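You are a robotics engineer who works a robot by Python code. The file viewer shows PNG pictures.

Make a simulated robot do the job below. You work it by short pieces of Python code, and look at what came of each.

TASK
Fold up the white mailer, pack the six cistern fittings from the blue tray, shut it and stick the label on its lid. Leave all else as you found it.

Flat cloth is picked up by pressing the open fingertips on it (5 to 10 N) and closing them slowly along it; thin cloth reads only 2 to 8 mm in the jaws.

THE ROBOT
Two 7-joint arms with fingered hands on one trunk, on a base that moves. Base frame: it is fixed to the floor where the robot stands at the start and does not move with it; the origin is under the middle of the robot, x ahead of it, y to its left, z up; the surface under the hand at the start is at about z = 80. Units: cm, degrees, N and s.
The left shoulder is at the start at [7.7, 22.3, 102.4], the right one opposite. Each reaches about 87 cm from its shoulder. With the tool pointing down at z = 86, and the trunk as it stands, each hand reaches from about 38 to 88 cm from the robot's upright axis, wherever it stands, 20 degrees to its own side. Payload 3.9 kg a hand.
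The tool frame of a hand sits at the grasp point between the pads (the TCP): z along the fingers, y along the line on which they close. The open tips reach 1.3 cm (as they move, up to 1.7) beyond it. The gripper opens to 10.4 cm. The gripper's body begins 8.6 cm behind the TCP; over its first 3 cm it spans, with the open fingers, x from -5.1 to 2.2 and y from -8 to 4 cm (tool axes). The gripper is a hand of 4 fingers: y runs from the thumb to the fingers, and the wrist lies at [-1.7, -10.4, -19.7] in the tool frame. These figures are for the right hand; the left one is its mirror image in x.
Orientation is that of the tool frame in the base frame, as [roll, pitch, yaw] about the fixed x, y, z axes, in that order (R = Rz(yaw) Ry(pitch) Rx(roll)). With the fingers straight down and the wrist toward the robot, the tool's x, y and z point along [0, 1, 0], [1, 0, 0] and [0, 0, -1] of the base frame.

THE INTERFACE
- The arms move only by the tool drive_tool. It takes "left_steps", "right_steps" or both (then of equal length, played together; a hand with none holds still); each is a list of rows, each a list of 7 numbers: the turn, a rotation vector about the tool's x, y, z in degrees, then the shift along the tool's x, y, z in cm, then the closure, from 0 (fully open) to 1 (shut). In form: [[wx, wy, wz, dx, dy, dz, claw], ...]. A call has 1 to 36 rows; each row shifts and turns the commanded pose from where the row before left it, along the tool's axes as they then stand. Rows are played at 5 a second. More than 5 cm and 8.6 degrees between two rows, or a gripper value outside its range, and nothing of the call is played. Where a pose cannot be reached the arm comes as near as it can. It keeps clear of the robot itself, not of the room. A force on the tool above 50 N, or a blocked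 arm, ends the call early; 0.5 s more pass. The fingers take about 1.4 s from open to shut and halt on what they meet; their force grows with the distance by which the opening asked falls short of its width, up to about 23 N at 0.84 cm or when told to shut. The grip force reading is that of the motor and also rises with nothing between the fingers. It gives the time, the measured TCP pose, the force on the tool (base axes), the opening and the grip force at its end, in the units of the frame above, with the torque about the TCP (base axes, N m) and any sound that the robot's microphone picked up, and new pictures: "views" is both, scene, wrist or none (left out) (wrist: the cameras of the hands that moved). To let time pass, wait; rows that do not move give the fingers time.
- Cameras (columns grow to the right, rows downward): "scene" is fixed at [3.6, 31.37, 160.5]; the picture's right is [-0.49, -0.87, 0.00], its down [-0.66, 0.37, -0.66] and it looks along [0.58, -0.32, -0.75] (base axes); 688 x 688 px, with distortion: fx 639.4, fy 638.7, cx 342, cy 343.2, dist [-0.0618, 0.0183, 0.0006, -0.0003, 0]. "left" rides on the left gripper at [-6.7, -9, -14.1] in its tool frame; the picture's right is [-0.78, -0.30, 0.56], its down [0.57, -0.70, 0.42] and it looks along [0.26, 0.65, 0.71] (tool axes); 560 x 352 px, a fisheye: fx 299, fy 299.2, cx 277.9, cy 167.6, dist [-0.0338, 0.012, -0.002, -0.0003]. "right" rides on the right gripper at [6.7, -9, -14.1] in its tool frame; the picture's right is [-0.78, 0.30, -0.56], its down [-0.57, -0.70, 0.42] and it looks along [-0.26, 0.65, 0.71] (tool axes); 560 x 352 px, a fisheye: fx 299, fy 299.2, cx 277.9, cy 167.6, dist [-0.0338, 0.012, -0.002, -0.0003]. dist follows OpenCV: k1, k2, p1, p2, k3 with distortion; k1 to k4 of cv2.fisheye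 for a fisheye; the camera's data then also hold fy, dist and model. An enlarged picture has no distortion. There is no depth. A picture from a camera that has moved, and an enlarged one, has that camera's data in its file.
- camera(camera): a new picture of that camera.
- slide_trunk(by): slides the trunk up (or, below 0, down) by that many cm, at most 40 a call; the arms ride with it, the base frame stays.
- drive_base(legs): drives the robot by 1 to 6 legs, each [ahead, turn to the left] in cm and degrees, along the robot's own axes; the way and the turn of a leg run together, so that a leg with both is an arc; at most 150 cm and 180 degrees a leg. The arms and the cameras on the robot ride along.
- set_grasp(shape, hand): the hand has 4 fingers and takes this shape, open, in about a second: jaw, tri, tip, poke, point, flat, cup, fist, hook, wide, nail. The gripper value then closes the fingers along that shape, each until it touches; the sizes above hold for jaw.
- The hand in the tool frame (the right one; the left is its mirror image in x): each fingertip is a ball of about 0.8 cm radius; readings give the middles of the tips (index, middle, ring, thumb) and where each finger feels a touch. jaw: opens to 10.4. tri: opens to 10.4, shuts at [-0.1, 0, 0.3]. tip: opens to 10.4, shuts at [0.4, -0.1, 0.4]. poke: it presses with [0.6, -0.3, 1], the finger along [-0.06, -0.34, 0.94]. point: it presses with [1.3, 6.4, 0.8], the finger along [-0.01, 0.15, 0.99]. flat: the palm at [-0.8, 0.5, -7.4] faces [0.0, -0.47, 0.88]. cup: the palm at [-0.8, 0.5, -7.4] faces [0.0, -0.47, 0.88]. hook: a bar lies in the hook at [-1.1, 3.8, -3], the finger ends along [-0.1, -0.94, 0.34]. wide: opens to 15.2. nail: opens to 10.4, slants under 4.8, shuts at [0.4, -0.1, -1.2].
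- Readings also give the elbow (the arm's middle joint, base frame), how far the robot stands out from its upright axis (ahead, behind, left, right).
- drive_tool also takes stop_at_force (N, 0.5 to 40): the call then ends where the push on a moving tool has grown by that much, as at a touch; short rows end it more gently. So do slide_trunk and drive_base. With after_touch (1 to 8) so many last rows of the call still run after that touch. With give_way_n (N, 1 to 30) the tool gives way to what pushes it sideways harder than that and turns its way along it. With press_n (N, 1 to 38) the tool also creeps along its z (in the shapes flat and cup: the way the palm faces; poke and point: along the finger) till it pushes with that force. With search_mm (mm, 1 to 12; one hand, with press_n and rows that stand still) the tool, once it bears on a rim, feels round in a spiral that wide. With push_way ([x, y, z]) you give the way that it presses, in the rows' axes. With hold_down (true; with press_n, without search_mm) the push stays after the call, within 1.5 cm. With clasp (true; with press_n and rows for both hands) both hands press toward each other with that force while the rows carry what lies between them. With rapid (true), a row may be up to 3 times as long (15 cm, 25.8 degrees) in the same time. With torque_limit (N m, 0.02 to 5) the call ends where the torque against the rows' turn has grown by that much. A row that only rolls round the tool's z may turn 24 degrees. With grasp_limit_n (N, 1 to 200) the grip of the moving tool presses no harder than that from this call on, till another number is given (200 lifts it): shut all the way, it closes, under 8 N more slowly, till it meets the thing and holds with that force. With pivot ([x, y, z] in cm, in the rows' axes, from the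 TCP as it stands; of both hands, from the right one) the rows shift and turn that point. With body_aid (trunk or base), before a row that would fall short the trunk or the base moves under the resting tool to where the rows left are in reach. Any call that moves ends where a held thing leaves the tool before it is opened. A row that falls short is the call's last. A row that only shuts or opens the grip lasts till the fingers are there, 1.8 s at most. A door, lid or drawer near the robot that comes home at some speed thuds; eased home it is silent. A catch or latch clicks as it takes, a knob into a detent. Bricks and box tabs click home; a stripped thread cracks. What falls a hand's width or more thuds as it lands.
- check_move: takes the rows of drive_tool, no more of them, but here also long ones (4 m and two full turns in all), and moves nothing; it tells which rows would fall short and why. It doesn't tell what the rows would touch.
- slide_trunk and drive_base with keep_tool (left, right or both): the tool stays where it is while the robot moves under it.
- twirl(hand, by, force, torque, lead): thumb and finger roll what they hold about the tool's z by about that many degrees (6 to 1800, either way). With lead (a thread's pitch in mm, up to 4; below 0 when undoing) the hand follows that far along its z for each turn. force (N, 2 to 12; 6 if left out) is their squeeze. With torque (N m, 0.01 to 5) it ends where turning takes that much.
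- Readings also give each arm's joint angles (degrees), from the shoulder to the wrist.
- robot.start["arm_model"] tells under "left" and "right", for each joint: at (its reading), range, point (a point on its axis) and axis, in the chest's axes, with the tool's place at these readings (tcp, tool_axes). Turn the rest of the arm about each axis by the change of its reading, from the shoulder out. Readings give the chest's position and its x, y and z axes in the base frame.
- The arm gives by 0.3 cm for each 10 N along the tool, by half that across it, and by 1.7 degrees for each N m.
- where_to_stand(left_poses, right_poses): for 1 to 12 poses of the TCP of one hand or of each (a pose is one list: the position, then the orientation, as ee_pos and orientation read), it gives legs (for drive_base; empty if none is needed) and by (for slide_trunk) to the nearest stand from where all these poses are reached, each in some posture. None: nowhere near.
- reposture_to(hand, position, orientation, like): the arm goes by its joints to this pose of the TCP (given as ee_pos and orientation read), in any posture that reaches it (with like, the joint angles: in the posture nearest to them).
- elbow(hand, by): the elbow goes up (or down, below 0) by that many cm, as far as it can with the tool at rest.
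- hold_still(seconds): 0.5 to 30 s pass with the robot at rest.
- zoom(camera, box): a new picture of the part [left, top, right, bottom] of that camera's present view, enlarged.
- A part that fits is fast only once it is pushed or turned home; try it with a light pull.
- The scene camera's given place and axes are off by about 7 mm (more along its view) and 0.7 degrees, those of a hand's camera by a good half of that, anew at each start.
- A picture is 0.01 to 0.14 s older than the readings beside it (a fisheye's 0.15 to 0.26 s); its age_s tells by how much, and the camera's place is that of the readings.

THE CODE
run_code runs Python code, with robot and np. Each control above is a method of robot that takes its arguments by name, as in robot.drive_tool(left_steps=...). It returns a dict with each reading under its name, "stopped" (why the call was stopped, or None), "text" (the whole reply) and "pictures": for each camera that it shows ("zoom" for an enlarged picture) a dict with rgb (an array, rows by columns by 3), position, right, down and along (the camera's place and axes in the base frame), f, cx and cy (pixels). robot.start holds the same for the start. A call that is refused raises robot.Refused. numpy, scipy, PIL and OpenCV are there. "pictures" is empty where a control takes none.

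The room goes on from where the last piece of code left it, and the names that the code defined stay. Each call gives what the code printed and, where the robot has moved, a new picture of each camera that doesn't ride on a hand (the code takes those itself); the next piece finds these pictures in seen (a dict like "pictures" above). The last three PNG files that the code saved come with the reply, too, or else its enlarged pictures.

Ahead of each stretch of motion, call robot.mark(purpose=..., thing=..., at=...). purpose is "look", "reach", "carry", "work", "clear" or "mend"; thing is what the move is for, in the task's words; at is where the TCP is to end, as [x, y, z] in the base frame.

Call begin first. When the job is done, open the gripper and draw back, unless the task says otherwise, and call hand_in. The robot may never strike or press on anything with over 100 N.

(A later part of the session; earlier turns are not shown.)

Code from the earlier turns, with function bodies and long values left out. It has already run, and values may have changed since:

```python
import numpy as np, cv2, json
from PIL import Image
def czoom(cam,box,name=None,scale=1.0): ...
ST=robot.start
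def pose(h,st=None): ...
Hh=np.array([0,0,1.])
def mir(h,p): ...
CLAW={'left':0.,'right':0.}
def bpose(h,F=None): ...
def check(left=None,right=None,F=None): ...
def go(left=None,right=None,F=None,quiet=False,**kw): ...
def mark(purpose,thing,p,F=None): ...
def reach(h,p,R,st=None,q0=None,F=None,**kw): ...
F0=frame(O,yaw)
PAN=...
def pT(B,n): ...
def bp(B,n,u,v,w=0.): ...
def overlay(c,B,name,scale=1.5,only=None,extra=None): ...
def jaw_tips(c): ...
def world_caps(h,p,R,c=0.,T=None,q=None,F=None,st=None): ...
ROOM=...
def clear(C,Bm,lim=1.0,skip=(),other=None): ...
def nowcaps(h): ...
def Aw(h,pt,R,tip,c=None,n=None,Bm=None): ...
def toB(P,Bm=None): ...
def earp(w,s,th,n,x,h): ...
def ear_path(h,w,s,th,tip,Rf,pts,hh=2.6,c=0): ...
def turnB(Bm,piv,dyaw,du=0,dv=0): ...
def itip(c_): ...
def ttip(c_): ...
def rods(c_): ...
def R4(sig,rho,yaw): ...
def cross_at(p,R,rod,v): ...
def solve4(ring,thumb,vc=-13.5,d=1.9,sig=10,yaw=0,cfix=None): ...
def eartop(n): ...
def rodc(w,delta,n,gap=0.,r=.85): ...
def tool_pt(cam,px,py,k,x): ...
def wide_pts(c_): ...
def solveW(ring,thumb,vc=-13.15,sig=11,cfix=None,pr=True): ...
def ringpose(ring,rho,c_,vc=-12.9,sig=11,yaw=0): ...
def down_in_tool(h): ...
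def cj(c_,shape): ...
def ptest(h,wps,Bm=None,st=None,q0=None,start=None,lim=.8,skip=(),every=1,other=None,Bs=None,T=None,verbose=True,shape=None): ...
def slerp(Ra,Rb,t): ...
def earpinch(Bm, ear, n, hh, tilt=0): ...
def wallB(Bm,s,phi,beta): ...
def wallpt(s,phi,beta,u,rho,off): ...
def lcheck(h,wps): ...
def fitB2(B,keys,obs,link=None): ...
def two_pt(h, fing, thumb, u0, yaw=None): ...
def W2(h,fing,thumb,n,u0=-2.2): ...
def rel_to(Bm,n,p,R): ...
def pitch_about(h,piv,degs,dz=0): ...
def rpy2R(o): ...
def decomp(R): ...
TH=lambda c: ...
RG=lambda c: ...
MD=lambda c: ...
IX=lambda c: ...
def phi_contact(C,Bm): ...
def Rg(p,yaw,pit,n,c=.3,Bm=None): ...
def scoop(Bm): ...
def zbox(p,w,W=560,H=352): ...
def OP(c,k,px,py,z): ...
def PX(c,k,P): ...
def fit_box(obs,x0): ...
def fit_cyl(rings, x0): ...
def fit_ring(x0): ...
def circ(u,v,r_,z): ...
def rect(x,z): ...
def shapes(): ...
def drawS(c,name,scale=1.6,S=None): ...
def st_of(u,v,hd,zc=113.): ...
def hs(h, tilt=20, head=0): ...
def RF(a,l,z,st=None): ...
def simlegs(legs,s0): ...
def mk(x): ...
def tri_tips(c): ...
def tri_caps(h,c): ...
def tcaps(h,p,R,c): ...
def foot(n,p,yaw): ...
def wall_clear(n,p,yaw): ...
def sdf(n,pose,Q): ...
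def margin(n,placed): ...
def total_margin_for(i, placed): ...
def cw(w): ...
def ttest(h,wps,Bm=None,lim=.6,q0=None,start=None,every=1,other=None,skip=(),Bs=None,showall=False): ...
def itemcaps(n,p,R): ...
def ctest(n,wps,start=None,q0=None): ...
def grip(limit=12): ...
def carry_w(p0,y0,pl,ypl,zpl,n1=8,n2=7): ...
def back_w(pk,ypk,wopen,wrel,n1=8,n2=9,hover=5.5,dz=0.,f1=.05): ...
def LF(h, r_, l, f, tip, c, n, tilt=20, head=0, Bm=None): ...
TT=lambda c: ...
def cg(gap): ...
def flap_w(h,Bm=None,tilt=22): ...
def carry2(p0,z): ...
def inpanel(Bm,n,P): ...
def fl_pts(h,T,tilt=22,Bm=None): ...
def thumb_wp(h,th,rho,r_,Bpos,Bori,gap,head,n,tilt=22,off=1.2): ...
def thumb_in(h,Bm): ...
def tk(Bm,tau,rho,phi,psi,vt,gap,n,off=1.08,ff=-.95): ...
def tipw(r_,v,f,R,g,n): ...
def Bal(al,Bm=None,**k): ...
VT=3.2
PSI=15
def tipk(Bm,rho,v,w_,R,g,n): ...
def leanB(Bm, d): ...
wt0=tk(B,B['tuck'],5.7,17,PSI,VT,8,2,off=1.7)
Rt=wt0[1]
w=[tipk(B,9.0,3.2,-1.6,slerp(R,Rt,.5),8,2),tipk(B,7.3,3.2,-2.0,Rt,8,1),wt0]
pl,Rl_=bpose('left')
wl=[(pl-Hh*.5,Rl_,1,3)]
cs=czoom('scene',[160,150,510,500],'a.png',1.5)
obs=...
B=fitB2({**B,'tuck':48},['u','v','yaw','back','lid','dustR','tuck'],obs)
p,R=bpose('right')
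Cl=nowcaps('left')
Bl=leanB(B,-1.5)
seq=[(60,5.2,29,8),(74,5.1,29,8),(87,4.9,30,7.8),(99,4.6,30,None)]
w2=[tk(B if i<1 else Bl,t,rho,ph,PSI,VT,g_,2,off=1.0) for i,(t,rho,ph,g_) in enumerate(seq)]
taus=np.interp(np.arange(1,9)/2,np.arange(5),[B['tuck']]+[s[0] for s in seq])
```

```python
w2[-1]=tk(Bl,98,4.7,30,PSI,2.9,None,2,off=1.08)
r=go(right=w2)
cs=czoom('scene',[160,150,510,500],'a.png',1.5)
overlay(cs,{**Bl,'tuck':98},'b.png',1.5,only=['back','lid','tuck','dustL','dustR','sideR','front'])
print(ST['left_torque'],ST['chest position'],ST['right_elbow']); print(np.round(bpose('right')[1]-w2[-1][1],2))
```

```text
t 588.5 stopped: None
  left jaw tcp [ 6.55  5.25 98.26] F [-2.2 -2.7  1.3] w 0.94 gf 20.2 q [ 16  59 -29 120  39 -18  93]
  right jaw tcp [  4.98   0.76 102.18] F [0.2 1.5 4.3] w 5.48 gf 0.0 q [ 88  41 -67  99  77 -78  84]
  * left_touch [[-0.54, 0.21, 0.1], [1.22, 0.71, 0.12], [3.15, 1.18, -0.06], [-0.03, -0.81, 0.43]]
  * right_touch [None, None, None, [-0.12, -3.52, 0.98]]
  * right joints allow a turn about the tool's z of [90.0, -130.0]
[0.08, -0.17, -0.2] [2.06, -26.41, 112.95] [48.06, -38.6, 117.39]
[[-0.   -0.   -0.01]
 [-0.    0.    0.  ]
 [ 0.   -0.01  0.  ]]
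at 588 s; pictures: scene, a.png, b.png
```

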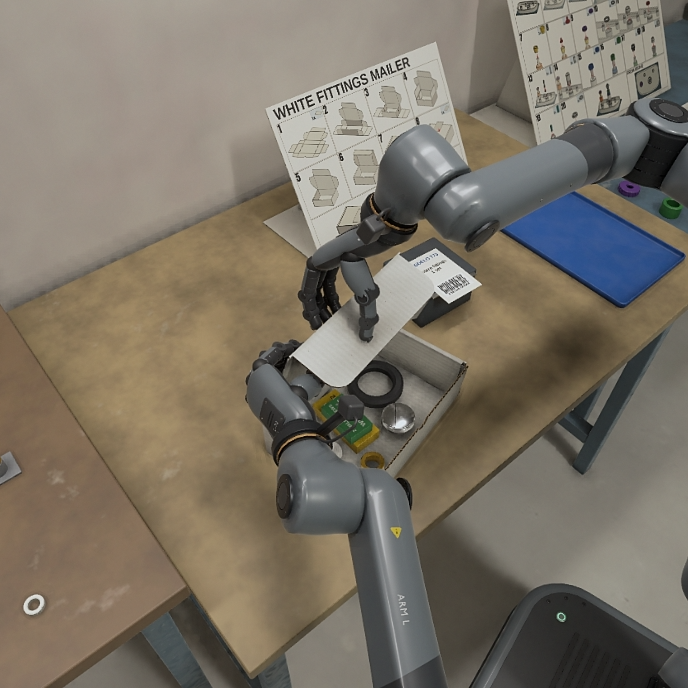

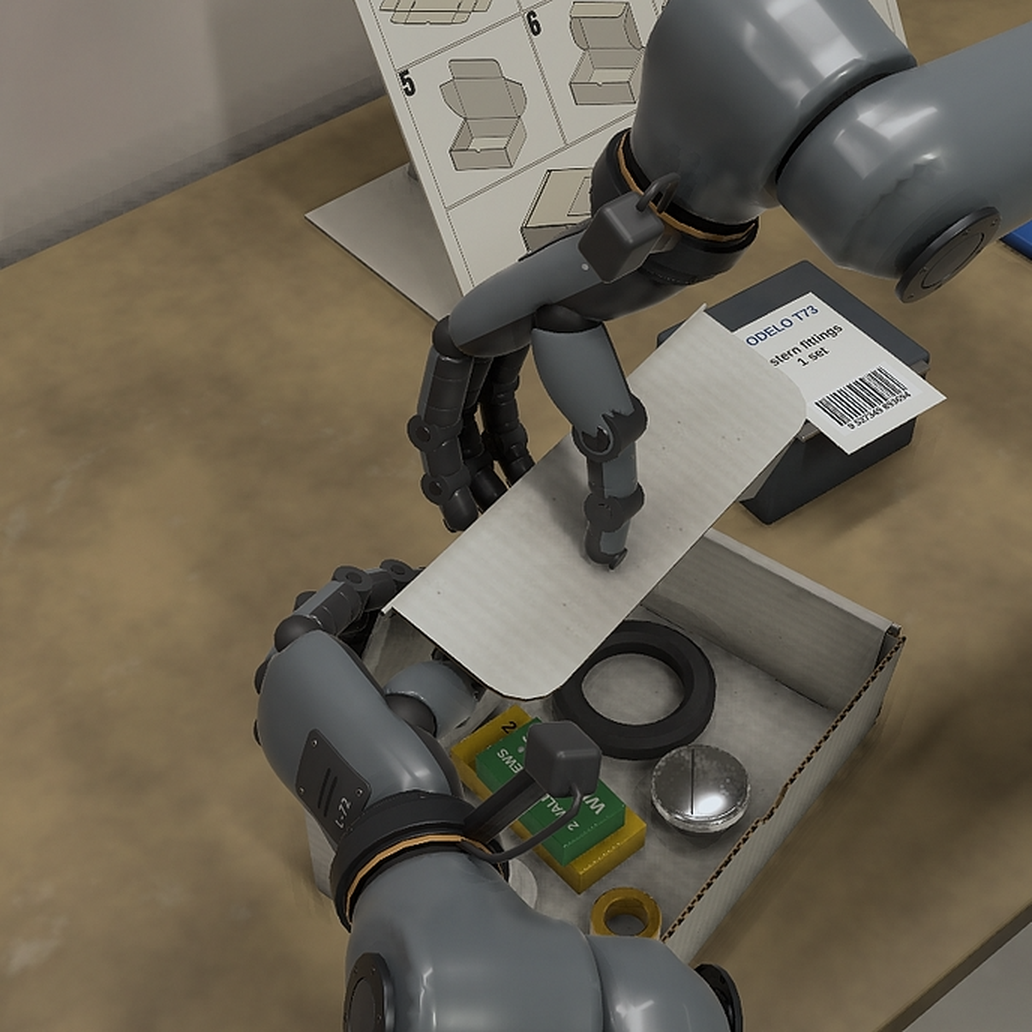

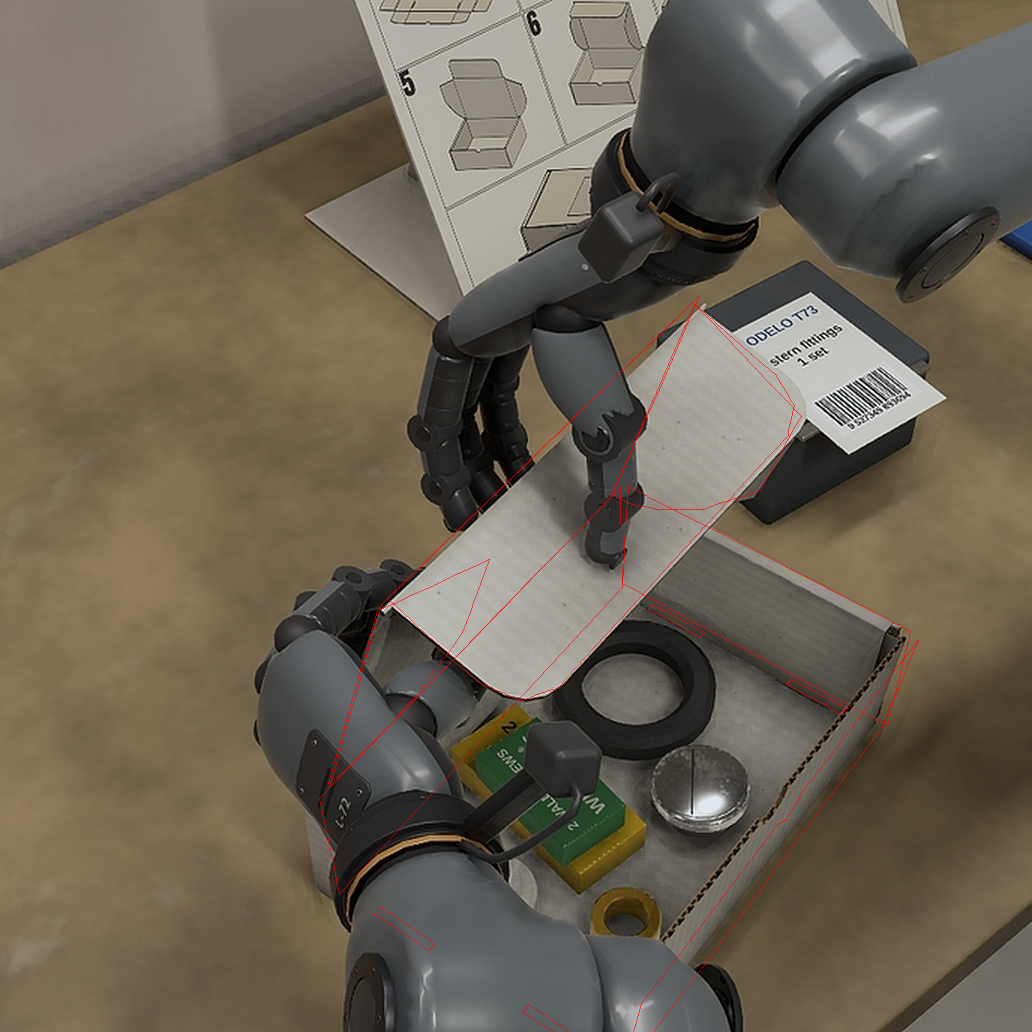

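```python
obs=[(cs,1.5,'lid',32.7,11.72,385,610),(cs,1.5,'front',-16.28,-12.5,904,638),(cs,1.5,'lid',32.7,-11.72,705,306),(cs,1.5,'tuck',37.7,11.25,503,694),(cs,1.5,'tuck',40,9,555,691),(cs,1.5,'tuck',40,-9,804,426),(cs,1.5,'sideL',8.55,12.8,318,890),(cs,1.5,'dustR',23.4,-18.6,756,496)]
B=fitB2({**B,'tuck':96},['u','v','yaw','back','lid','tuck'],obs); print(thumb_in('left',B)); print(thumb_in('right',B))
p,R=bpose('right'); print(np.round(inpanel(B,'tuck',p+R@np.array(ST['right_fingertips'][3]))-[32.6,0,0],2))
Cr=nowcaps('right'); Rb,tb=pT(B,'base'); bu,bv=Rb[:,0],Rb[:,1]
print(ROOM)
def backstop(Bm,tilt,head,vi,hz,gapb,c=0.):
    Rb,tb=pT(Bm,'base'); R=Rb@hs('left',tilt,head); T=mir('left',jaw_tips(c)[0])
    tip=bp(Bm,'back',8.42+hz,vi,-(.97+gapb)); return tip-R@T,R,c
q0=np.array(ST['left_joint angles'],float)
for tilt in [25,40,55]:
    for head,vi in [(-15,10),(-25,8.3),(-35,6.5)]:
        p,R,c=backstop(B,tilt,head,vi,6.3,0); q=q0
        for _ in range(4): q,ep,er=reach('left',p,R,None,q,F0,qref=q,wq=0.002)
        print(tilt,head,np.round(p,1),np.round(q).astype(int),round(ep,1),round(er,1),clear(world_caps('left',p,R,c,None,q),{**B,'dustL':93},1.2,other=Cr))
```

```text
{'u': 2.88, 'v': -2.54, 'yaw': 14.13, 'back': 89.4, 'lid': 17.51, 'tuck': 88.96} res [3.1 0.9 1.2 8.4 9.4 5.1 0.9 1. ]
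[[11.33 -5.44 -0.97]
 [ 9.49 -4.64 -1.11]
 [ 7.77 -3.53 -1.07]
 [10.68 -5.44  1.18]]
[[ 13.38 -15.45  -1.51]
 [ 12.92 -13.4   -1.22]
 [ 12.6  -11.24  -1.23]
 [ 17.07 -14.66   4.47]]
[ 4.48  2.94 -0.59]
{'table': ([-14.95, -83, 76.5], [61, 31, 80.03]), 'neigh': ([-4.8, 31.4, 84], [70, 120, 88.1]), 'disp': ([11.2, -35.2, 80], [22.8, -22.8, 87.3]), 'label': ([7.6, -33.6, 87.1], [20, -23.4, 87.6]), 'board': ([33.4, -62, 80], [55, -19, 110]), 'fixt': ([20, 41, 88], [27, 70, 92.5])}
25 -15 [ 3.6 10.4 85.5] [ 17  37  -5  90  98 -64  11] 0.0 0.0 idx2/sideL:-0.6 idx2/back:-0.5 idx2/ebL:-0.5 idxT/back:-0.3 idxT/ebL:-0.3 idxT/sideL:-0.2 idx2/lid:-0.1 idx2/inL:-0.1 idx2/dustL:0.0 idxT/inL:0.0 thT/sideL:0.0 idxT/lid:0.1 mid2/sideL:0.1 midT/sideL:0.2 idxT/dustL:0.2 mid2/ebL:0.2 mid2/back:0.2 midT/back:0.3 midT/ebL:0.3 thT/efL:0.3 ringT/sideL:0.6 thT/inL:0.6 ringT/back:0.7 ringT/ebL:0.7 mid2/inL:0.7 midT/inL:0.7 idx1/sideL:0.8 ring2/sideL:1.0 idx1/back:1.2 ringT/inL:1.2
25 -25 [ 4.3  9.8 85.5] [ 26  37  -9  79 105 -73   3] 0.0 0.0 idx2/back:-0.1 idx2/lid:-0.0 idx1/sideL:-0.0 idx2/sideL:-0.0 idx2/dustL:0.0 idxT/back:0.1 idx2/ebL:0.1 idx1/back:0.2 idxT/lid:0.2 idx1/ebL:0.3 thT/sideL:0.3 idx2/inL:0.3 midT/back:0.5 idx1/inL:0.5 thT/efL:0.6 mid2/back:0.6 idx1/lid:0.6 idx1/dustL:0.6 idxT/dustL:0.7 mid2/sideL:0.8 wrist/neigh:0.8 thT/inL:0.8 mid2/ebL:0.8 flange/neigh:0.9 ring2/sideL:1.0 thT/ebL:1.1 ringT/back:1.1 ring2/back:1.1 ring2/ebL:1.1 midT/ebL:1.1 mid1/sideL:1.1 idxT/inL:1.2 idxT/ebL:1.2 mid2/inL:1.2
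25 -35 [ 5.2  9.  85.5] [ 37  36 -15  64 110 -81  -6] 0.0 0.0 idxT/back:0.1 thT/ebL:0.2 thT/sideL:0.2 idx2/back:0.3 idx2/lid:0.4 idxT/lid:0.6 midT/back:0.6 thT/inL:0.8 wrist/neigh:0.8 idx1/back:0.8 idx1/lid:0.8 thT/efL:0.8 idx1/dustL:0.9 flange/neigh:0.9 idx2/dustL:1.0 idx1/sideL:1.1 mid2/back:1.1 idx1/ebL:1.2
40 -15 [ 3.6 10.6 85.7] [ 20  50 -17  99  93 -55  18] 0.0 0.0 idx2/back:-0.5 idx2/lid:-0.5 idx2/sideL:-0.5 idx2/dustL:-0.4 idxT/back:-0.4 idx2/ebL:-0.4 idxT/lid:-0.3 idx2/inL:-0.3 idxT/dustL:-0.2 idxT/ebL:-0.2 idxT/inL:-0.1 idxT/sideL:-0.0 mid2/sideL:0.2 thT/sideL:0.3 midT/sideL:0.3 mid2/back:0.4 mid2/ebL:0.4 midT/ebL:0.4 midT/back:0.4 thT/efL:0.6 midT/inL:0.8 mid2/inL:0.8 idx1/sideL:0.8 thT/inL:0.8 ringT/sideL:0.9 ringT/ebL:1.1 ringT/back:1.1 idx1/back:1.1
40 -25 [ 4.3 10.  85.7] [ 27  46 -17  89  99 -65   6] 0.0 0.0 idx2/back:-0.2 idx2/lid:-0.2 idxT/back:-0.0 idxT/lid:-0.0 idx2/dustL:0.0 idx1/lid:0.3 idx1/dustL:0.3 thT/sideL:0.5 idx2/sideL:0.5 idx2/inL:0.5 idx1/sideL:0.5 idx1/back:0.6 idx2/ebL:0.6 midT/back:0.7 idx1/inL:0.7 idxT/dustL:0.7 mid2/back:0.7 thT/efL:0.8 mid2/sideL:0.8 idx1/ebL:0.8 mid2/ebL:0.8 mid1/sideL:1.0 thT/inL:1.0 midT/ebL:1.1 thT/ebL:1.1 mid2/inL:1.2 mid1/back:1.2 mid1/ebL:1.2
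40 -35 [ 5.2  9.2 85.7] [ 36  43 -21  77 104 -74  -4] 0.0 0.0 idxT/back:0.1 idx2/back:0.1 idx2/lid:0.1 idxT/lid:0.3 thT/ebL:0.3 thT/sideL:0.4 idx1/lid:0.7 midT/back:0.9 idx1/dustL:1.0 thT/inL:1.0 idx1/back:1.0 thT/efL:1.1 idx2/dustL:1.1
55 -15 [ 3.6 10.7 86. ] [ 27  62 -31 107  83 -47  28] 0.0 0.0 idx2/lid:-0.6 idx2/back:-0.5 idx2/dustL:-0.5 idxT/back:-0.4 idxT/lid:-0.4 idxT/dustL:-0.4 idx2/inL:-0.1 idx2/sideL:0.1 idxT/inL:0.1 mid2/sideL:0.2 idx2/ebL:0.2 idxT/ebL:0.3 midT/sideL:0.3 mid2/ebL:0.3 mid2/back:0.3 idx1/lid:0.4 idx1/dustL:0.4 idxT/sideL:0.4 midT/back:0.4 midT/ebL:0.4 thT/sideL:0.4 thT/efL:0.7 mid2/inL:0.8 midT/inL:0.9 thT/inL:1.0 mid2/lid:1.1
55 -25 [ 4.4 10.1 86. ] [ 31  57 -29  99  91 -56  13] 0.0 0.0 idx2/lid:-0.3 idx2/back:-0.3 idxT/back:-0.2 idxT/lid:-0.2 idx1/lid:-0.1 idx1/dustL:-0.1 idx2/dustL:0.0 thT/sideL:0.6 mid2/back:0.7 mid2/sideL:0.7 mid2/ebL:0.7 mid2/lid:0.8 mid2/dustL:0.9 midT/back:0.9 mid1/sideL:0.9 thT/efL:0.9 idxT/dustL:1.0 mid2/inL:1.0 midT/lid:1.0 idx2/inL:1.1 midT/ebL:1.1 mid1/back:1.1 thT/ebL:1.2 midT/dustL:1.2 thT/inL:1.2
55 -35 [ 5.3  9.3 86. ] [ 38  52 -30  89  98 -64   0] 0.0 0.0 idx2/lid:-0.1 idx2/back:-0.1 idxT/back:0.1 idxT/lid:0.1 thT/ebL:0.5 idx1/lid:0.5 thT/sideL:0.6 idx1/dustL:0.9 th2/sideL:1.1 thT/inL:1.1 midT/back:1.2
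at 588 s; pictures: none, as the robot has not moved
```

```python
B={**B,'tuck':95.5}
pl,Rl_=bpose('left'); Rl,tl=pT(B,'lid')
pe,Re,ce=backstop(B,35,-32,7.3,5.6,.35)
def tipl(r_,l,f,R,g,n):
    c=cg(g); return (Rl@np.array([16.2+r_,11.72+l,f])+tl-R@mir('left',TT(c)),R,c,n)
w=[tipl(10.4,-5.0,2.6,slerp(Rl_,Re,.05),4.8,2),tipl(10.0,-2.3,4.3,slerp(Rl_,Re,.17),7,2),tipl(9.6,1.9,4.9,slerp(Rl_,Re,.33),9,2),
   (pe+Hh*7+bv*4.2+bu*.6,slerp(Re,Rl_,.3),.05,3),(pe+Hh*1.5+bv*1.5+bu*1.6,Re,0,3),(pe,Re,0,2)]
for x in w: print(np.round(x[0],1))
ths=[168,158,147,130,110]+[93]*20
q,P=ttest('left',w,lim=1.0,other=Cr,Bs=lambda i:{**B,'dustL':ths[i]},showall=True)
check(left=w)
```

```text
[ 6.2  5.9 97.5]
[ 5.3  8.2 96.7]
[ 4.9 11.9 96.2]
[ 4.7 13.9 91.9]
[ 6.4 11.5 86.4]
[ 5.2  9.7 84.9]
0 [ 6.4  5.5 97.9] [ 17  62 -31 119  42 -16  91]  | thT/dustL:-0.4 ringT/lid:-0.1 midT/lid:0.4 ring2/lid:0.5 ringT/dustL:0.6 thT/lid:0.7 ring2/dustL:0.7 th2/dustL:0.8 idxT/lid:0.8
1 [ 6.2  5.9 97.5] [ 19  65 -33 119  45 -13  90]  | thT/dustL:-0.4 ringT/lid:0.5 th2/dustL:1.0 ring2/lid:1.0 midT/lid:1.0
2 [ 5.8  6.8 97.1] [ 23  72 -39 118  51  -7  89]  | thT/dustL:-0.1 ringT/lid:0.8
3 [ 5.3  8.2 96.7] [ 21  71 -30 118  87 -14  53]  | thT/dustL:0.1
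4 [ 5.1 10.2 96.5] [ 16  64 -18 113  99 -28  37]  | thT/dustL:0.5
5 [ 4.9 11.9 96.2] [ 16  56 -10 107 101 -41  28]  | 
6 [ 4.8 12.9 95.3] [ 18  50  -6 102 101 -53  22]  | 
7 [ 4.8 13.6 93.7] [ 22  46  -4  95 102 -62  15]  | 
8 [ 4.7 13.9 91.9] [ 25  44  -5  88 103 -69   9]  | 
9 [ 5.2 13.5 90. ] [ 30  43  -8  81 104 -74   4]  | 
10 [ 6.  12.5 88. ] [ 35  41 -13  73 105 -77  -2]  | 
11 [ 6.4 11.5 86.4] [ 38  40 -16  69 105 -77  -5]  | 
12 [ 5.9 10.6 85.6] [ 36  40 -17  71 105 -76  -4]  | 
13 [ 5.2  9.7 84.9] [ 34  40 -17  75 104 -74  -3]  | idxT/back:0.4 idx2/back:0.4 idx2/lid:0.6 thT/ebL:0.6 thT/sideL:0.7 idx1/lid:0.7 idx1/back:0.7 idx1/dustL:0.7 idx2/dustL:0.8 idxT/lid:0.8 idx1/sideL:0.8 idx1/ebL:0.9
rows 14 end q [ 34  40 -17  75 104 -74  -3] max dq 36
left 14 rows; max step 2.4 max turn 5.94
every row is in reach
left fingertips at the last pose, as now bent (base frame): [[50.9, 12.7, 85.4], [51.5, 13.6, 83.8], [52.2, 14.9, 82.4], [49.0, 13.4, 84.6]]
at 588 s; pictures: scene
```

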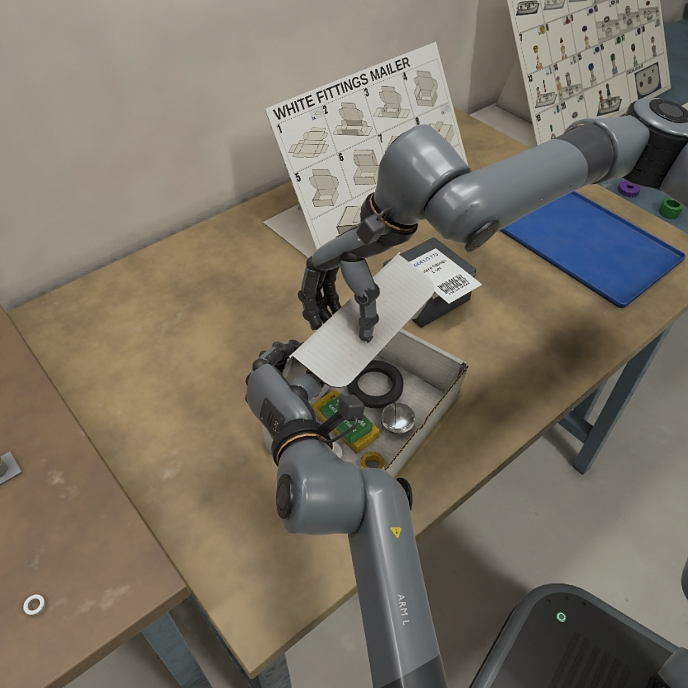

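```python
mark('clear','left dust flap of the white mailer',w[2][0])
r=go(left=w[:5])
cs=czoom('scene',[160,190,510,540],'a.png',1.5)
overlay(cs,{**B,'dustL':93},'b.png',1.5,only=['back','lid','tuck','dustL','dustR','sideR','front','sideL'])
print(ST['chest position'],ST['left_elbow']); print(np.round(bpose('left')[1]-w[4][1],2))
```

```text
t 592.2 stopped: None
  left jaw tcp [ 6.52 11.51 86.46] F [-1.1  0.3  0.1] w 9.63 gf 0.0 q [  75   59 -115   62   16   59  125]
  right jaw tcp [  4.95   0.61 102.12] F [-0.6 -1.   3. ] w 5.3 gf 0.1 q [ 88  41 -67 100  77 -78  84]
  * right_touch [None, None, None, [-0.23, -3.25, 0.89]]
  * left joints allow a turn about the tool's z of [30.0, -40.0]
[2.1, -26.38, 112.94] [13.91, 23.72, 112.33]
[[-0.01  0.    0.  ]
 [ 0.    0.   -0.  ]
 [-0.   -0.    0.  ]]
at 592 s; pictures: scene, a.png, b.png
```

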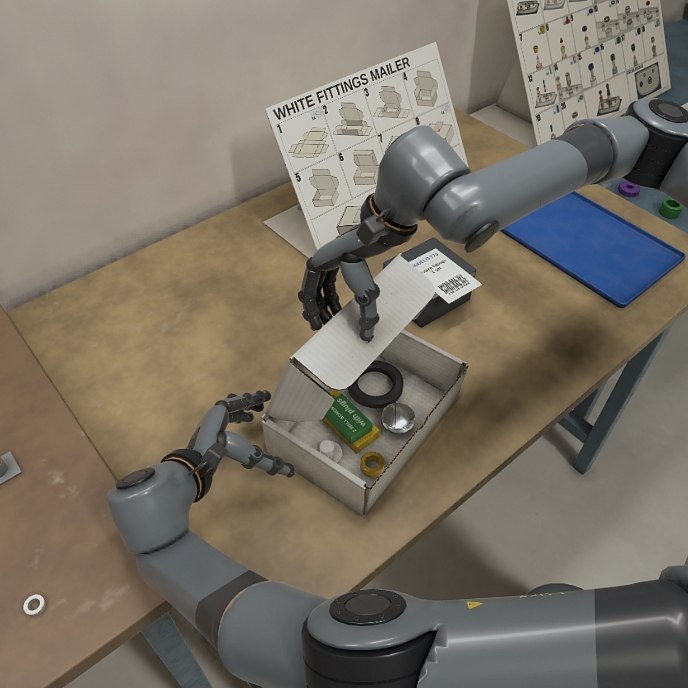

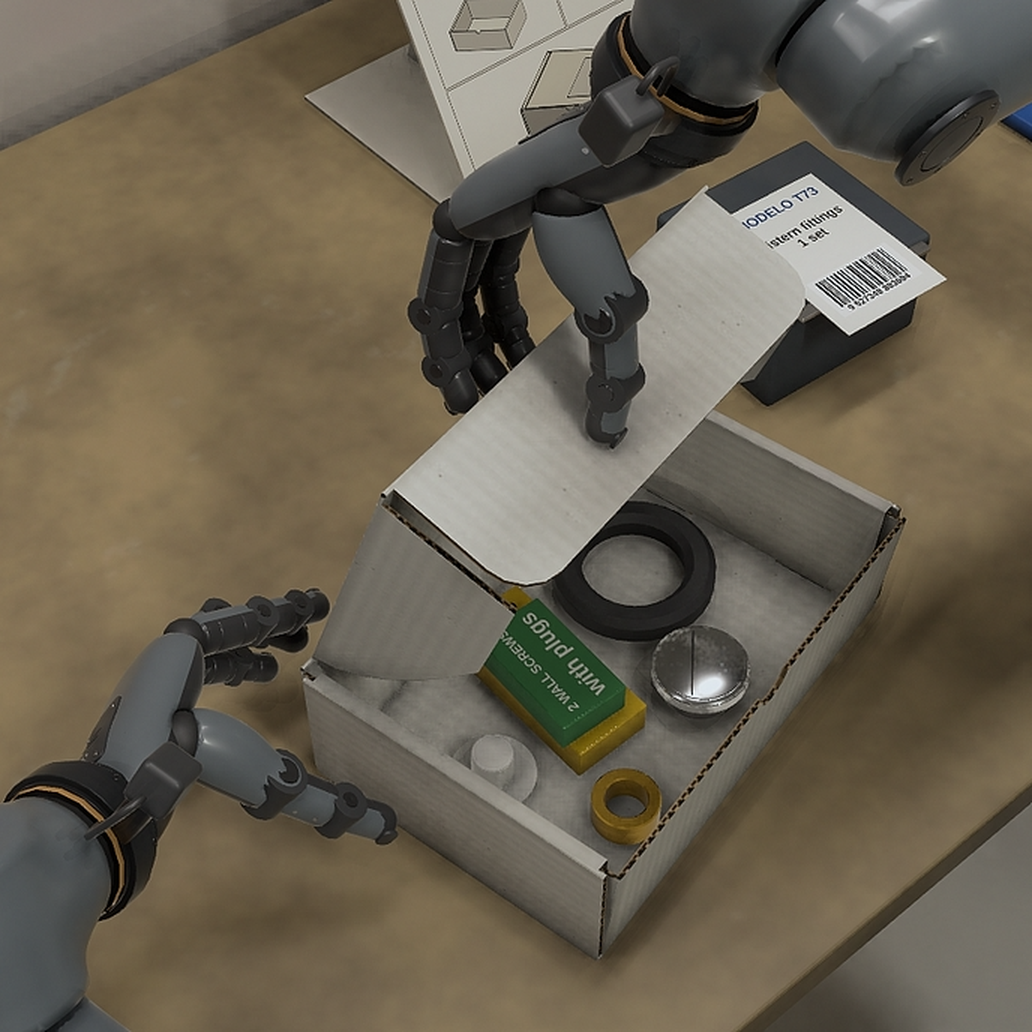

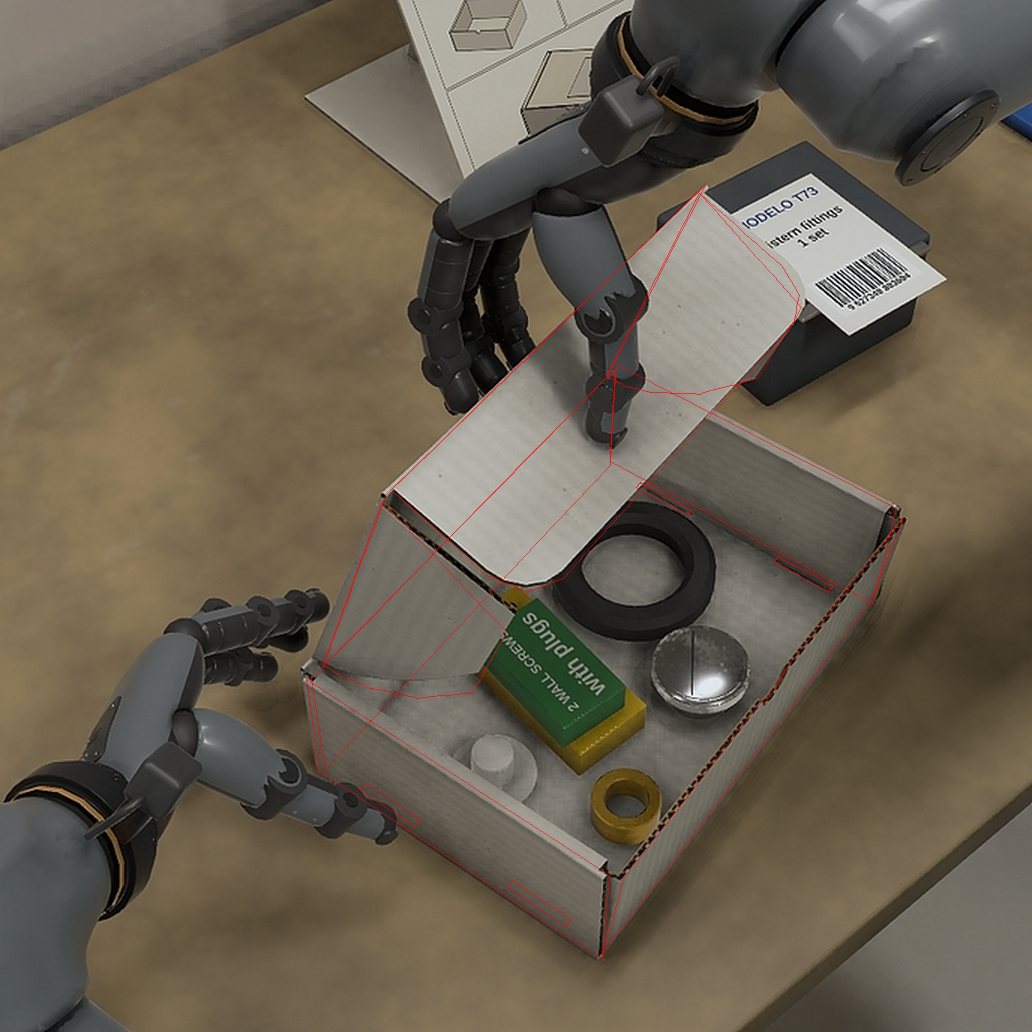

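```python
obs=[(cs,1.5,'lid',32.7,11.72,385,495),(cs,1.5,'front',-16.28,-12.5,904,520),(cs,1.5,'front',-16.28,12.5,617,877),(cs,1.5,'lid',32.7,-11.72,707,188),(cs,1.5,'sideL',8.55,12.8,317,773),(cs,1.5,'sideL',-8.55,12.8,599,958),(cs,1.5,'dustL',29.6,18.6,515,608),(cs,1.5,'dustL',23.4,18.6,477,672),(cs,1.5,'back',16.2,12.5,305,669)]
B=fitB2({**B,'dustL':97},['u','v','yaw','back','lid','dustL','front'],obs); print(thumb_in('right',B))
p,R=bpose('right'); print(np.round(inpanel(B,'tuck',p+R@np.array(ST['right_fingertips'][3]))-[32.6,0,0],2))
overlay(cs,B,'b.png',1.5,only=['back','lid','tuck','dustL','dustR','sideR','front','sideL'])
pe,Re,ce=backstop(B,35,-32,7.3,5.6,.05)
print(np.round(pe,2),clear(world_caps('left',pe,Re,0,None,np.array(ST['left_joint angles'],float)),B,.6))
VT=3.0
cl=[(64,33,99,4.5),(55,36,101,4.5),(46,39,102,4.5),(38,42,103,4.5)]
w3=[tk(Bal(al),t,rho,ph,PSI,VT,None,2,off=1.1) for al,ph,t,rho in cl]
als=np.interp(np.arange(1,9)/2,np.arange(5),[180-B['back']-B['lid']]+[s[0] for s in cl])
q,P=ttest('right',w3,lim=1.,Bs=lambda i:Bal(als[i],tuck=101),showall=True)
print([round(12.03-10.4*x[2],2) for x in w3],12.03-10.4*CLAW['right'])
check(left=[(pe,Re,0,3)],right=w3)
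for al in [30,27,26,25,22,20]:
    for t in [98,103]:
        X=inpanel(B,'base',bp(Bal(al,tuck=t),'tuck',40,0)); print(al,t,np.round(X,2),end=' | ')
    print()
print(np.round(inpanel(B,'base',bp(B,'front',-16.28,5)),2))
```

```text
{'u': 2.89, 'v': -2.55, 'yaw': 13.49, 'back': 86.15, 'lid': 22.23, 'dustL': 103.18, 'front': 85.33} res [1.3 0.5 0.6 0.  3.3 1.2 1.8 1.4 1.4]
[[ 13.47 -15.39  -1.31]
 [ 13.01 -13.34  -1.04]
 [ 12.69 -11.18  -1.06]
 [ 17.07 -14.32   4.41]]
[ 4.32  2.6  -1.09]
[ 5.35  9.67 84.87] idx2/back:0.1 idxT/back:0.1 wrist/neigh:0.1 fore/neigh:0.1 idx2/lid:0.2 idx1/lid:0.3 idx1/back:0.3 idx1/dustL:0.3 idx2/dustL:0.4 idxT/lid:0.5 idx1/ebL:0.6
0 [  4.    0.6 101.4] [ 92  44 -75 106  74 -72  91]  | ringT/lid:0.1 midT/lid:0.2 idxT/lid:0.5 thT/tuck:0.5
1 [  3.2   0.5 100.7] [ 93  46 -78 111  69 -70  97]  | ringT/lid:0.0 midT/lid:0.1 thT/tuck:0.3 idxT/lid:0.5
2 [ 2.3  0.4 99.9] [ 92  47 -80 115  63 -69 101]  | ringT/lid:0.1 midT/lid:0.2 thT/tuck:0.2 idxT/lid:0.5
3 [ 1.5  0.2 99. ] [ 91  47 -81 118  57 -70 104]  | ringT/lid:0.1 midT/lid:0.2 thT/tuck:0.2 idxT/lid:0.5
4 [ 0.8 -0.  98.1] [ 88  47 -81 121  50 -72 107]  | ringT/lid:0.0 thT/tuck:0.1 midT/lid:0.1 idxT/lid:0.5
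5 [ 0.2 -0.2 97.1] [ 84  47 -81 123  43 -74 108]  | ringT/lid:0.0 thT/tuck:0.1 midT/lid:0.2 idxT/lid:0.5
6 [-0.2 -0.3 96.2] [ 80  46 -81 124  37 -76 109]  | thT/tuck:0.0 ringT/lid:0.0 midT/lid:0.2 idxT/lid:0.6
7 [-0.6 -0.4 95.3] [ 76  44 -80 125  31 -78 109]  | thT/tuck:0.0 ringT/lid:0.0 midT/lid:0.2 idxT/lid:0.6
rows 8 end q [ 76  44 -80 125  31 -78 109] max dq 7
[7.04, 7.36, 7.7, 8.1] 6.999519999999999
left 8 rows; max step 1.16 max turn 0.41
right 8 rows; max step 1.21 max turn 4.65
every row is in reach
left fingertips at the last pose, as now bent (base frame): [[56.1, 11.7, 85.6], [56.3, 12.9, 83.7], [56.5, 14.6, 81.9], [44.4, 14.2, 84.8]]
right fingertips at the last pose, as now bent (base frame): [[49.2, 4.9, 95.6], [50.1, 3.1, 95.1], [51.1, 1.1, 94.9], [43.3, 1.3, 94.2]]
30 98 [-8.03  0.    9.1 ] | 30 103 [-7.42  0.    8.89] | 
27 98 [-8.08 -0.    8.21] | 27 103 [-7.46  0.    8.03] | 
26 98 [-8.08 -0.    7.91] | 26 103 [-7.46 -0.    7.74] | 
25 98 [-8.08  0.    7.62] | 25 103 [-7.46 -0.    7.46] | 
22 98 [-8.05  0.    6.73] | 22 103 [-7.42  0.    6.6 ] | 
20 98 [-8.01  0.    6.13] | 20 103 [-7.37  0.    6.03] | 
[-9.06  5.    7.83]
at 595 s; pictures: scene, b.png
```

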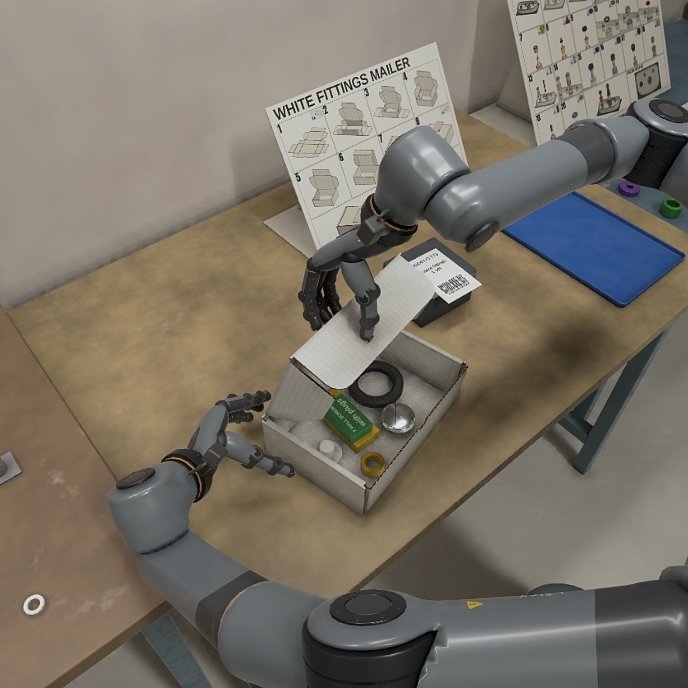

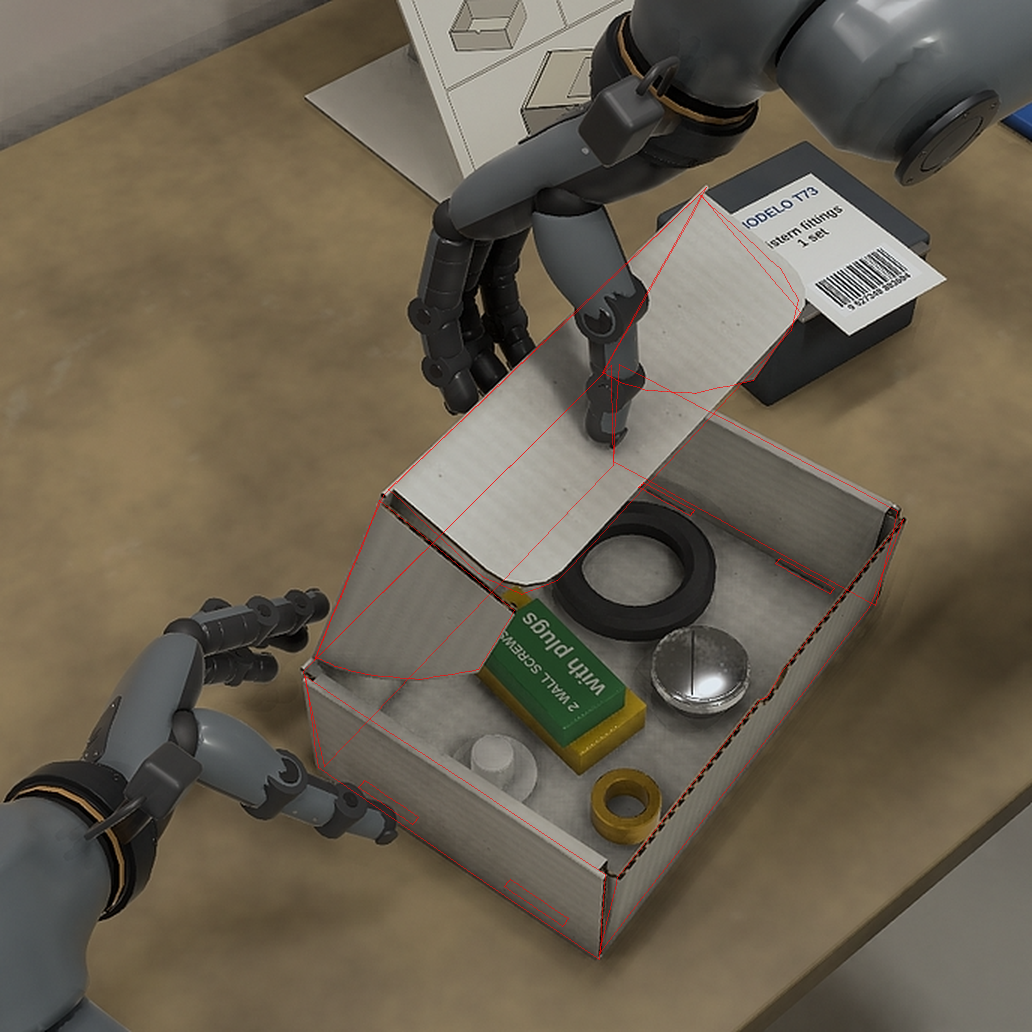

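```python
print(clear(nowcaps('left'),B,4,skip=list(PAN)))
q0=np.array(ST['left_joint angles'],float)
for tilt in [35,42,48]:
    pe,Re,ce=backstop(B,tilt,-32,7.3,5.7,.05); q=q0
    q,ep,er=reach('left',pe,Re,None,q,F0,qref=q,wq=0.02)
    print(tilt,np.round(pe,2),np.round(q),ep,er,clear(world_caps('left',pe,Re,0,None,q),B,.7),'|',clear(world_caps('left',pe,Re,0,None,q),B,5,skip=list(PAN)))
cz=czoom('scene',[290,420,400,500],'a.png',1.5)
```

```text
wrist/neigh:0.1 fore/neigh:0.1 ringT/table:2.7 ring2/table:3.8 flange/neigh:4.0
35 [ 5.36  9.67 84.97] [  74.   59. -114.   66.   16.   56.  123.] 0.0009790646730122162 0.0047616733481636335 wrist/neigh:-0.9 fore/neigh:-0.9 idx2/back:0.1 idxT/back:0.1 idx2/lid:0.1 idx1/lid:0.3 idx1/dustL:0.3 idx1/back:0.3 idx2/dustL:0.4 idxT/lid:0.4 idx1/ebL:0.6 thT/sideL:0.7 thT/ebL:0.7 | wrist/neigh:-0.9 fore/neigh:-0.9 ringT/table:1.2 ring2/table:2.4 midT/table:3.0 flange/neigh:3.6 ring1/table:3.8 thT/table:4.0 mid2/table:4.1 idxT/table:4.9
42 [ 5.39  9.75 85.09] [  77.   62. -114.   71.   11.   49.  123.] 0.002629625794781995 0.012930025510966102 idx2/back:-0.0 idx2/lid:-0.0 idxT/back:0.1 idxT/lid:0.2 idx1/lid:0.3 idx1/dustL:0.3 idx2/dustL:0.4 idx1/back:0.4 | wrist/neigh:1.3 fore/neigh:1.3 ringT/table:1.6 ring2/table:3.0 midT/table:3.1 thT/table:4.1 mid2/table:4.5 ring1/table:4.7 idxT/table:4.9
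48 [ 5.41  9.81 85.21] [  80.   64. -115.   75.    7.   44.  123.] 0.0038003078316903006 0.019193956025451667 idx2/back:-0.2 idx2/lid:-0.2 idxT/back:0.0 idxT/lid:0.1 idx1/lid:0.2 idx1/dustL:0.3 idx2/dustL:0.4 idx1/back:0.6 | ringT/table:2.0 wrist/neigh:3.1 fore/neigh:3.1 midT/table:3.3 ring2/table:3.5 thT/table:4.2 mid2/table:4.8 idxT/table:4.9
at 597 s; pictures: a.png
```

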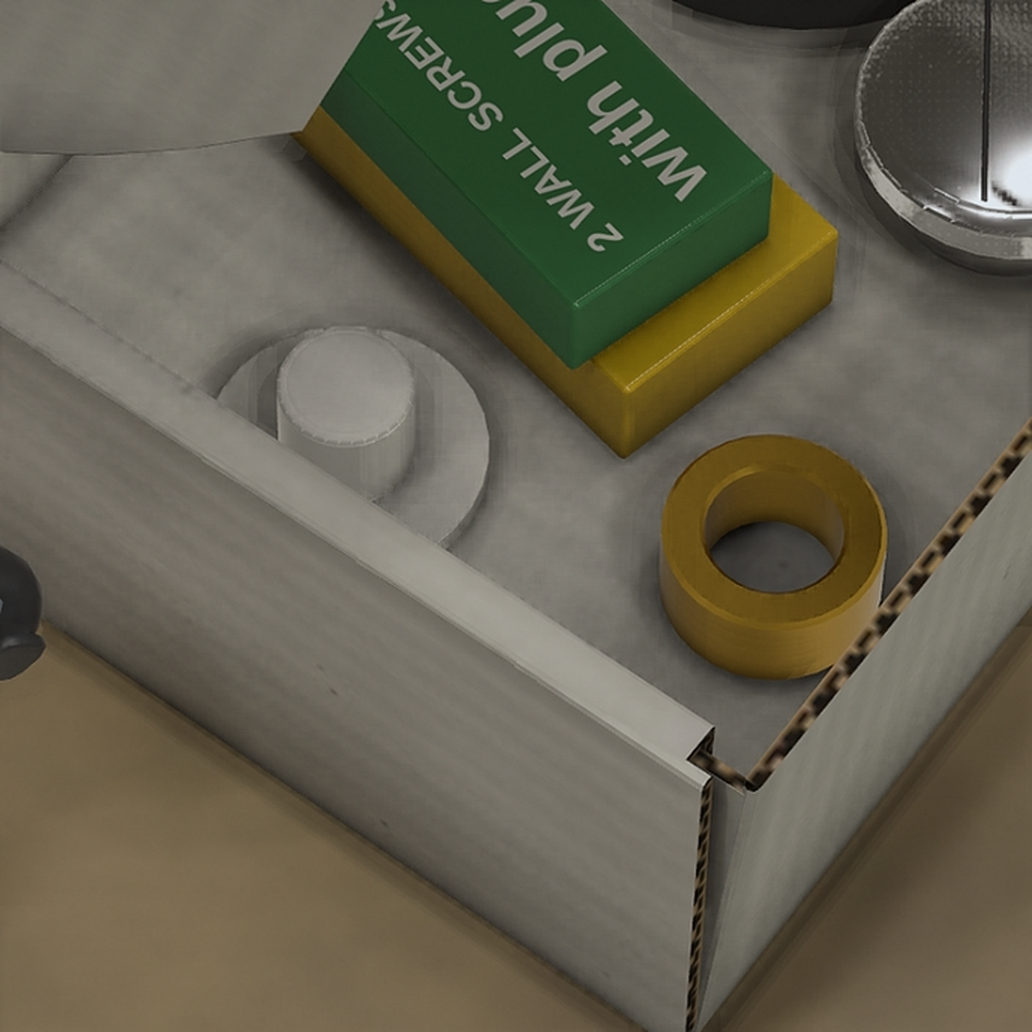

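```python
pe,Re,ce=backstop(B,48,-34,7.2,5.0,.15)
q,ep,er=reach('left',pe,Re,None,q0,F0,qref=q0,wq=0.02)
print(np.round(pe,2),np.round(q),clear(world_caps('left',pe,Re,0,None,q),B,1.5))
pl,Rl_=bpose('left')
wl=[(pl+(pe-pl)*.25+Hh*.4,slerp(Rl_,Re,.6),0,2),(pe,Re,0,3)]
check(left=wl,right=w3)
rc=robot.check_move(left_steps=[[0,0,0,0,0,0,0]]); print(rc['text'])
pb,Rb_=pose('left'); print(np.round([pb+Rb_@np.array(t) for t in ST['left_fingertips']],1))
```

```text
[ 5.59  9.91 84.5 ] [  79.   62. -116.   72.    8.   47.  122.] idx2/back:0.0 idx2/lid:0.0 idx1/lid:0.1 idx1/back:0.2 idxT/back:0.2 idx1/dustL:0.3 idx2/dustL:0.4 idxT/lid:0.6 thT/ebL:0.9 idx1/ebL:0.9 thT/sideL:1.0 idx2/ebL:1.1 idx1/sideL:1.1 idx1/inL:1.2 midT/back:1.3 idx2/inL:1.3 ringT/table:1.3 mid2/back:1.3 idx2/sideL:1.4 mid1/back:1.5 mid1/ebL:1.5
left 8 rows; max step 1.02 max turn 4.4
right 8 rows; max step 1.21 max turn 4.65
every row is in reach
left fingertips at the last pose, as now bent (base frame): [[56.1, 11.6, 85.0], [56.5, 13.2, 83.4], [56.9, 15.2, 82.1], [44.6, 14.7, 84.4]]
right fingertips at the last pose, as now bent (base frame): [[49.2, 4.9, 95.6], [50.1, 3.1, 95.1], [51.1, 1.1, 94.9], [43.4, 1.3, 94.3]]
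every row is in reach
left fingertips at the last pose, as now bent (base frame): [[56.9, 13.8, 87.2], [57.1, 15.0, 85.2], [57.3, 16.7, 83.5], [45.2, 16.1, 86.4]]
[[57.1 13.7 87.2]
 [57.3 15.  85.2]
 [57.5 16.7 83.5]
 [45.3 16.1 86.4]]
at 599 s; pictures: scene
```

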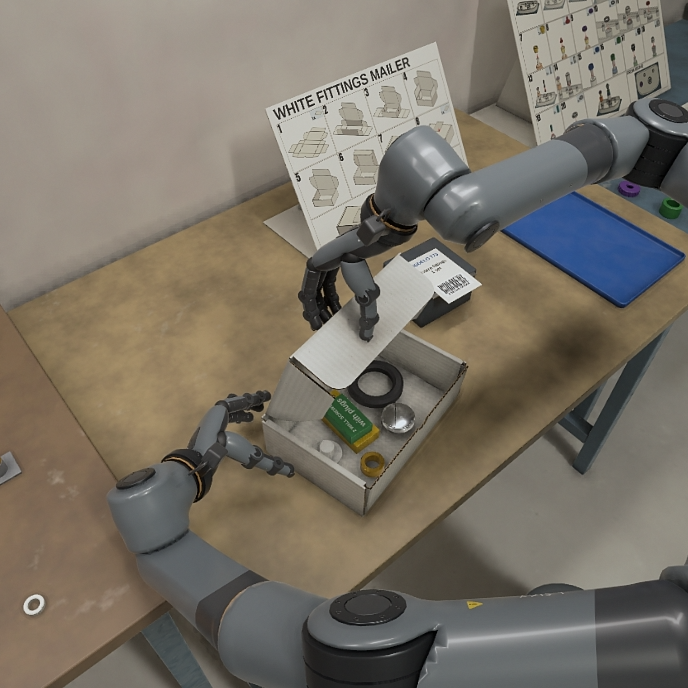

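```python
mark('work','lid of the white mailer',w3[-1][0])
w3=[tk(Bal(al),t,rho,ph,PSI,2.7,None,n,off=1.1) for (al,ph,t,rho),n in zip(cl,[3,3,2,2])]
r=go(left=wl,right=w3)
cs=czoom('scene',[190,220,510,540],'a.png',1.5)
overlay(cs,Bal(38,tuck=103),'b.png',1.5,only=['back','lid','tuck','dustL','dustR','sideR','front','sideL'])
rr=robot.camera(camera='right'); Image.fromarray(rr['pictures']['right']['rgb']).resize((1120,704),Image.LANCZOS).save('c.png')
print(np.round(bpose('right')[1]-w3[-1][1],2))
```

```text
t 601.8 stopped: None
  left jaw tcp [ 5.59  9.96 84.5 ] F [ 1.1  0.7 -0.2] w 9.34 gf 0.0 q [  79   62 -116   73    8   47  122]
  right jaw tcp [-0.62 -0.64 95.21] F [-3.3 -2.1  2.1] w 6.59 gf 0.0 q [ 80  46 -83 126  32 -77 111]
  * left_touch [[-1.57, 5.42, 0.48], None, None, None]
  * right_touch [None, None, None, [-0.07, -3.73, 0.68]]
  * left joints allow a turn about the tool's z of [50.0, -40.0]
  * right joints allow a turn about the tool's z of [80.0, -210.0]
[[ 0.  0.  0.]
 [ 0. -0. -0.]
 [-0. -0. -0.]]
at 604 s; pictures: scene, a.png, b.png, c.png
```

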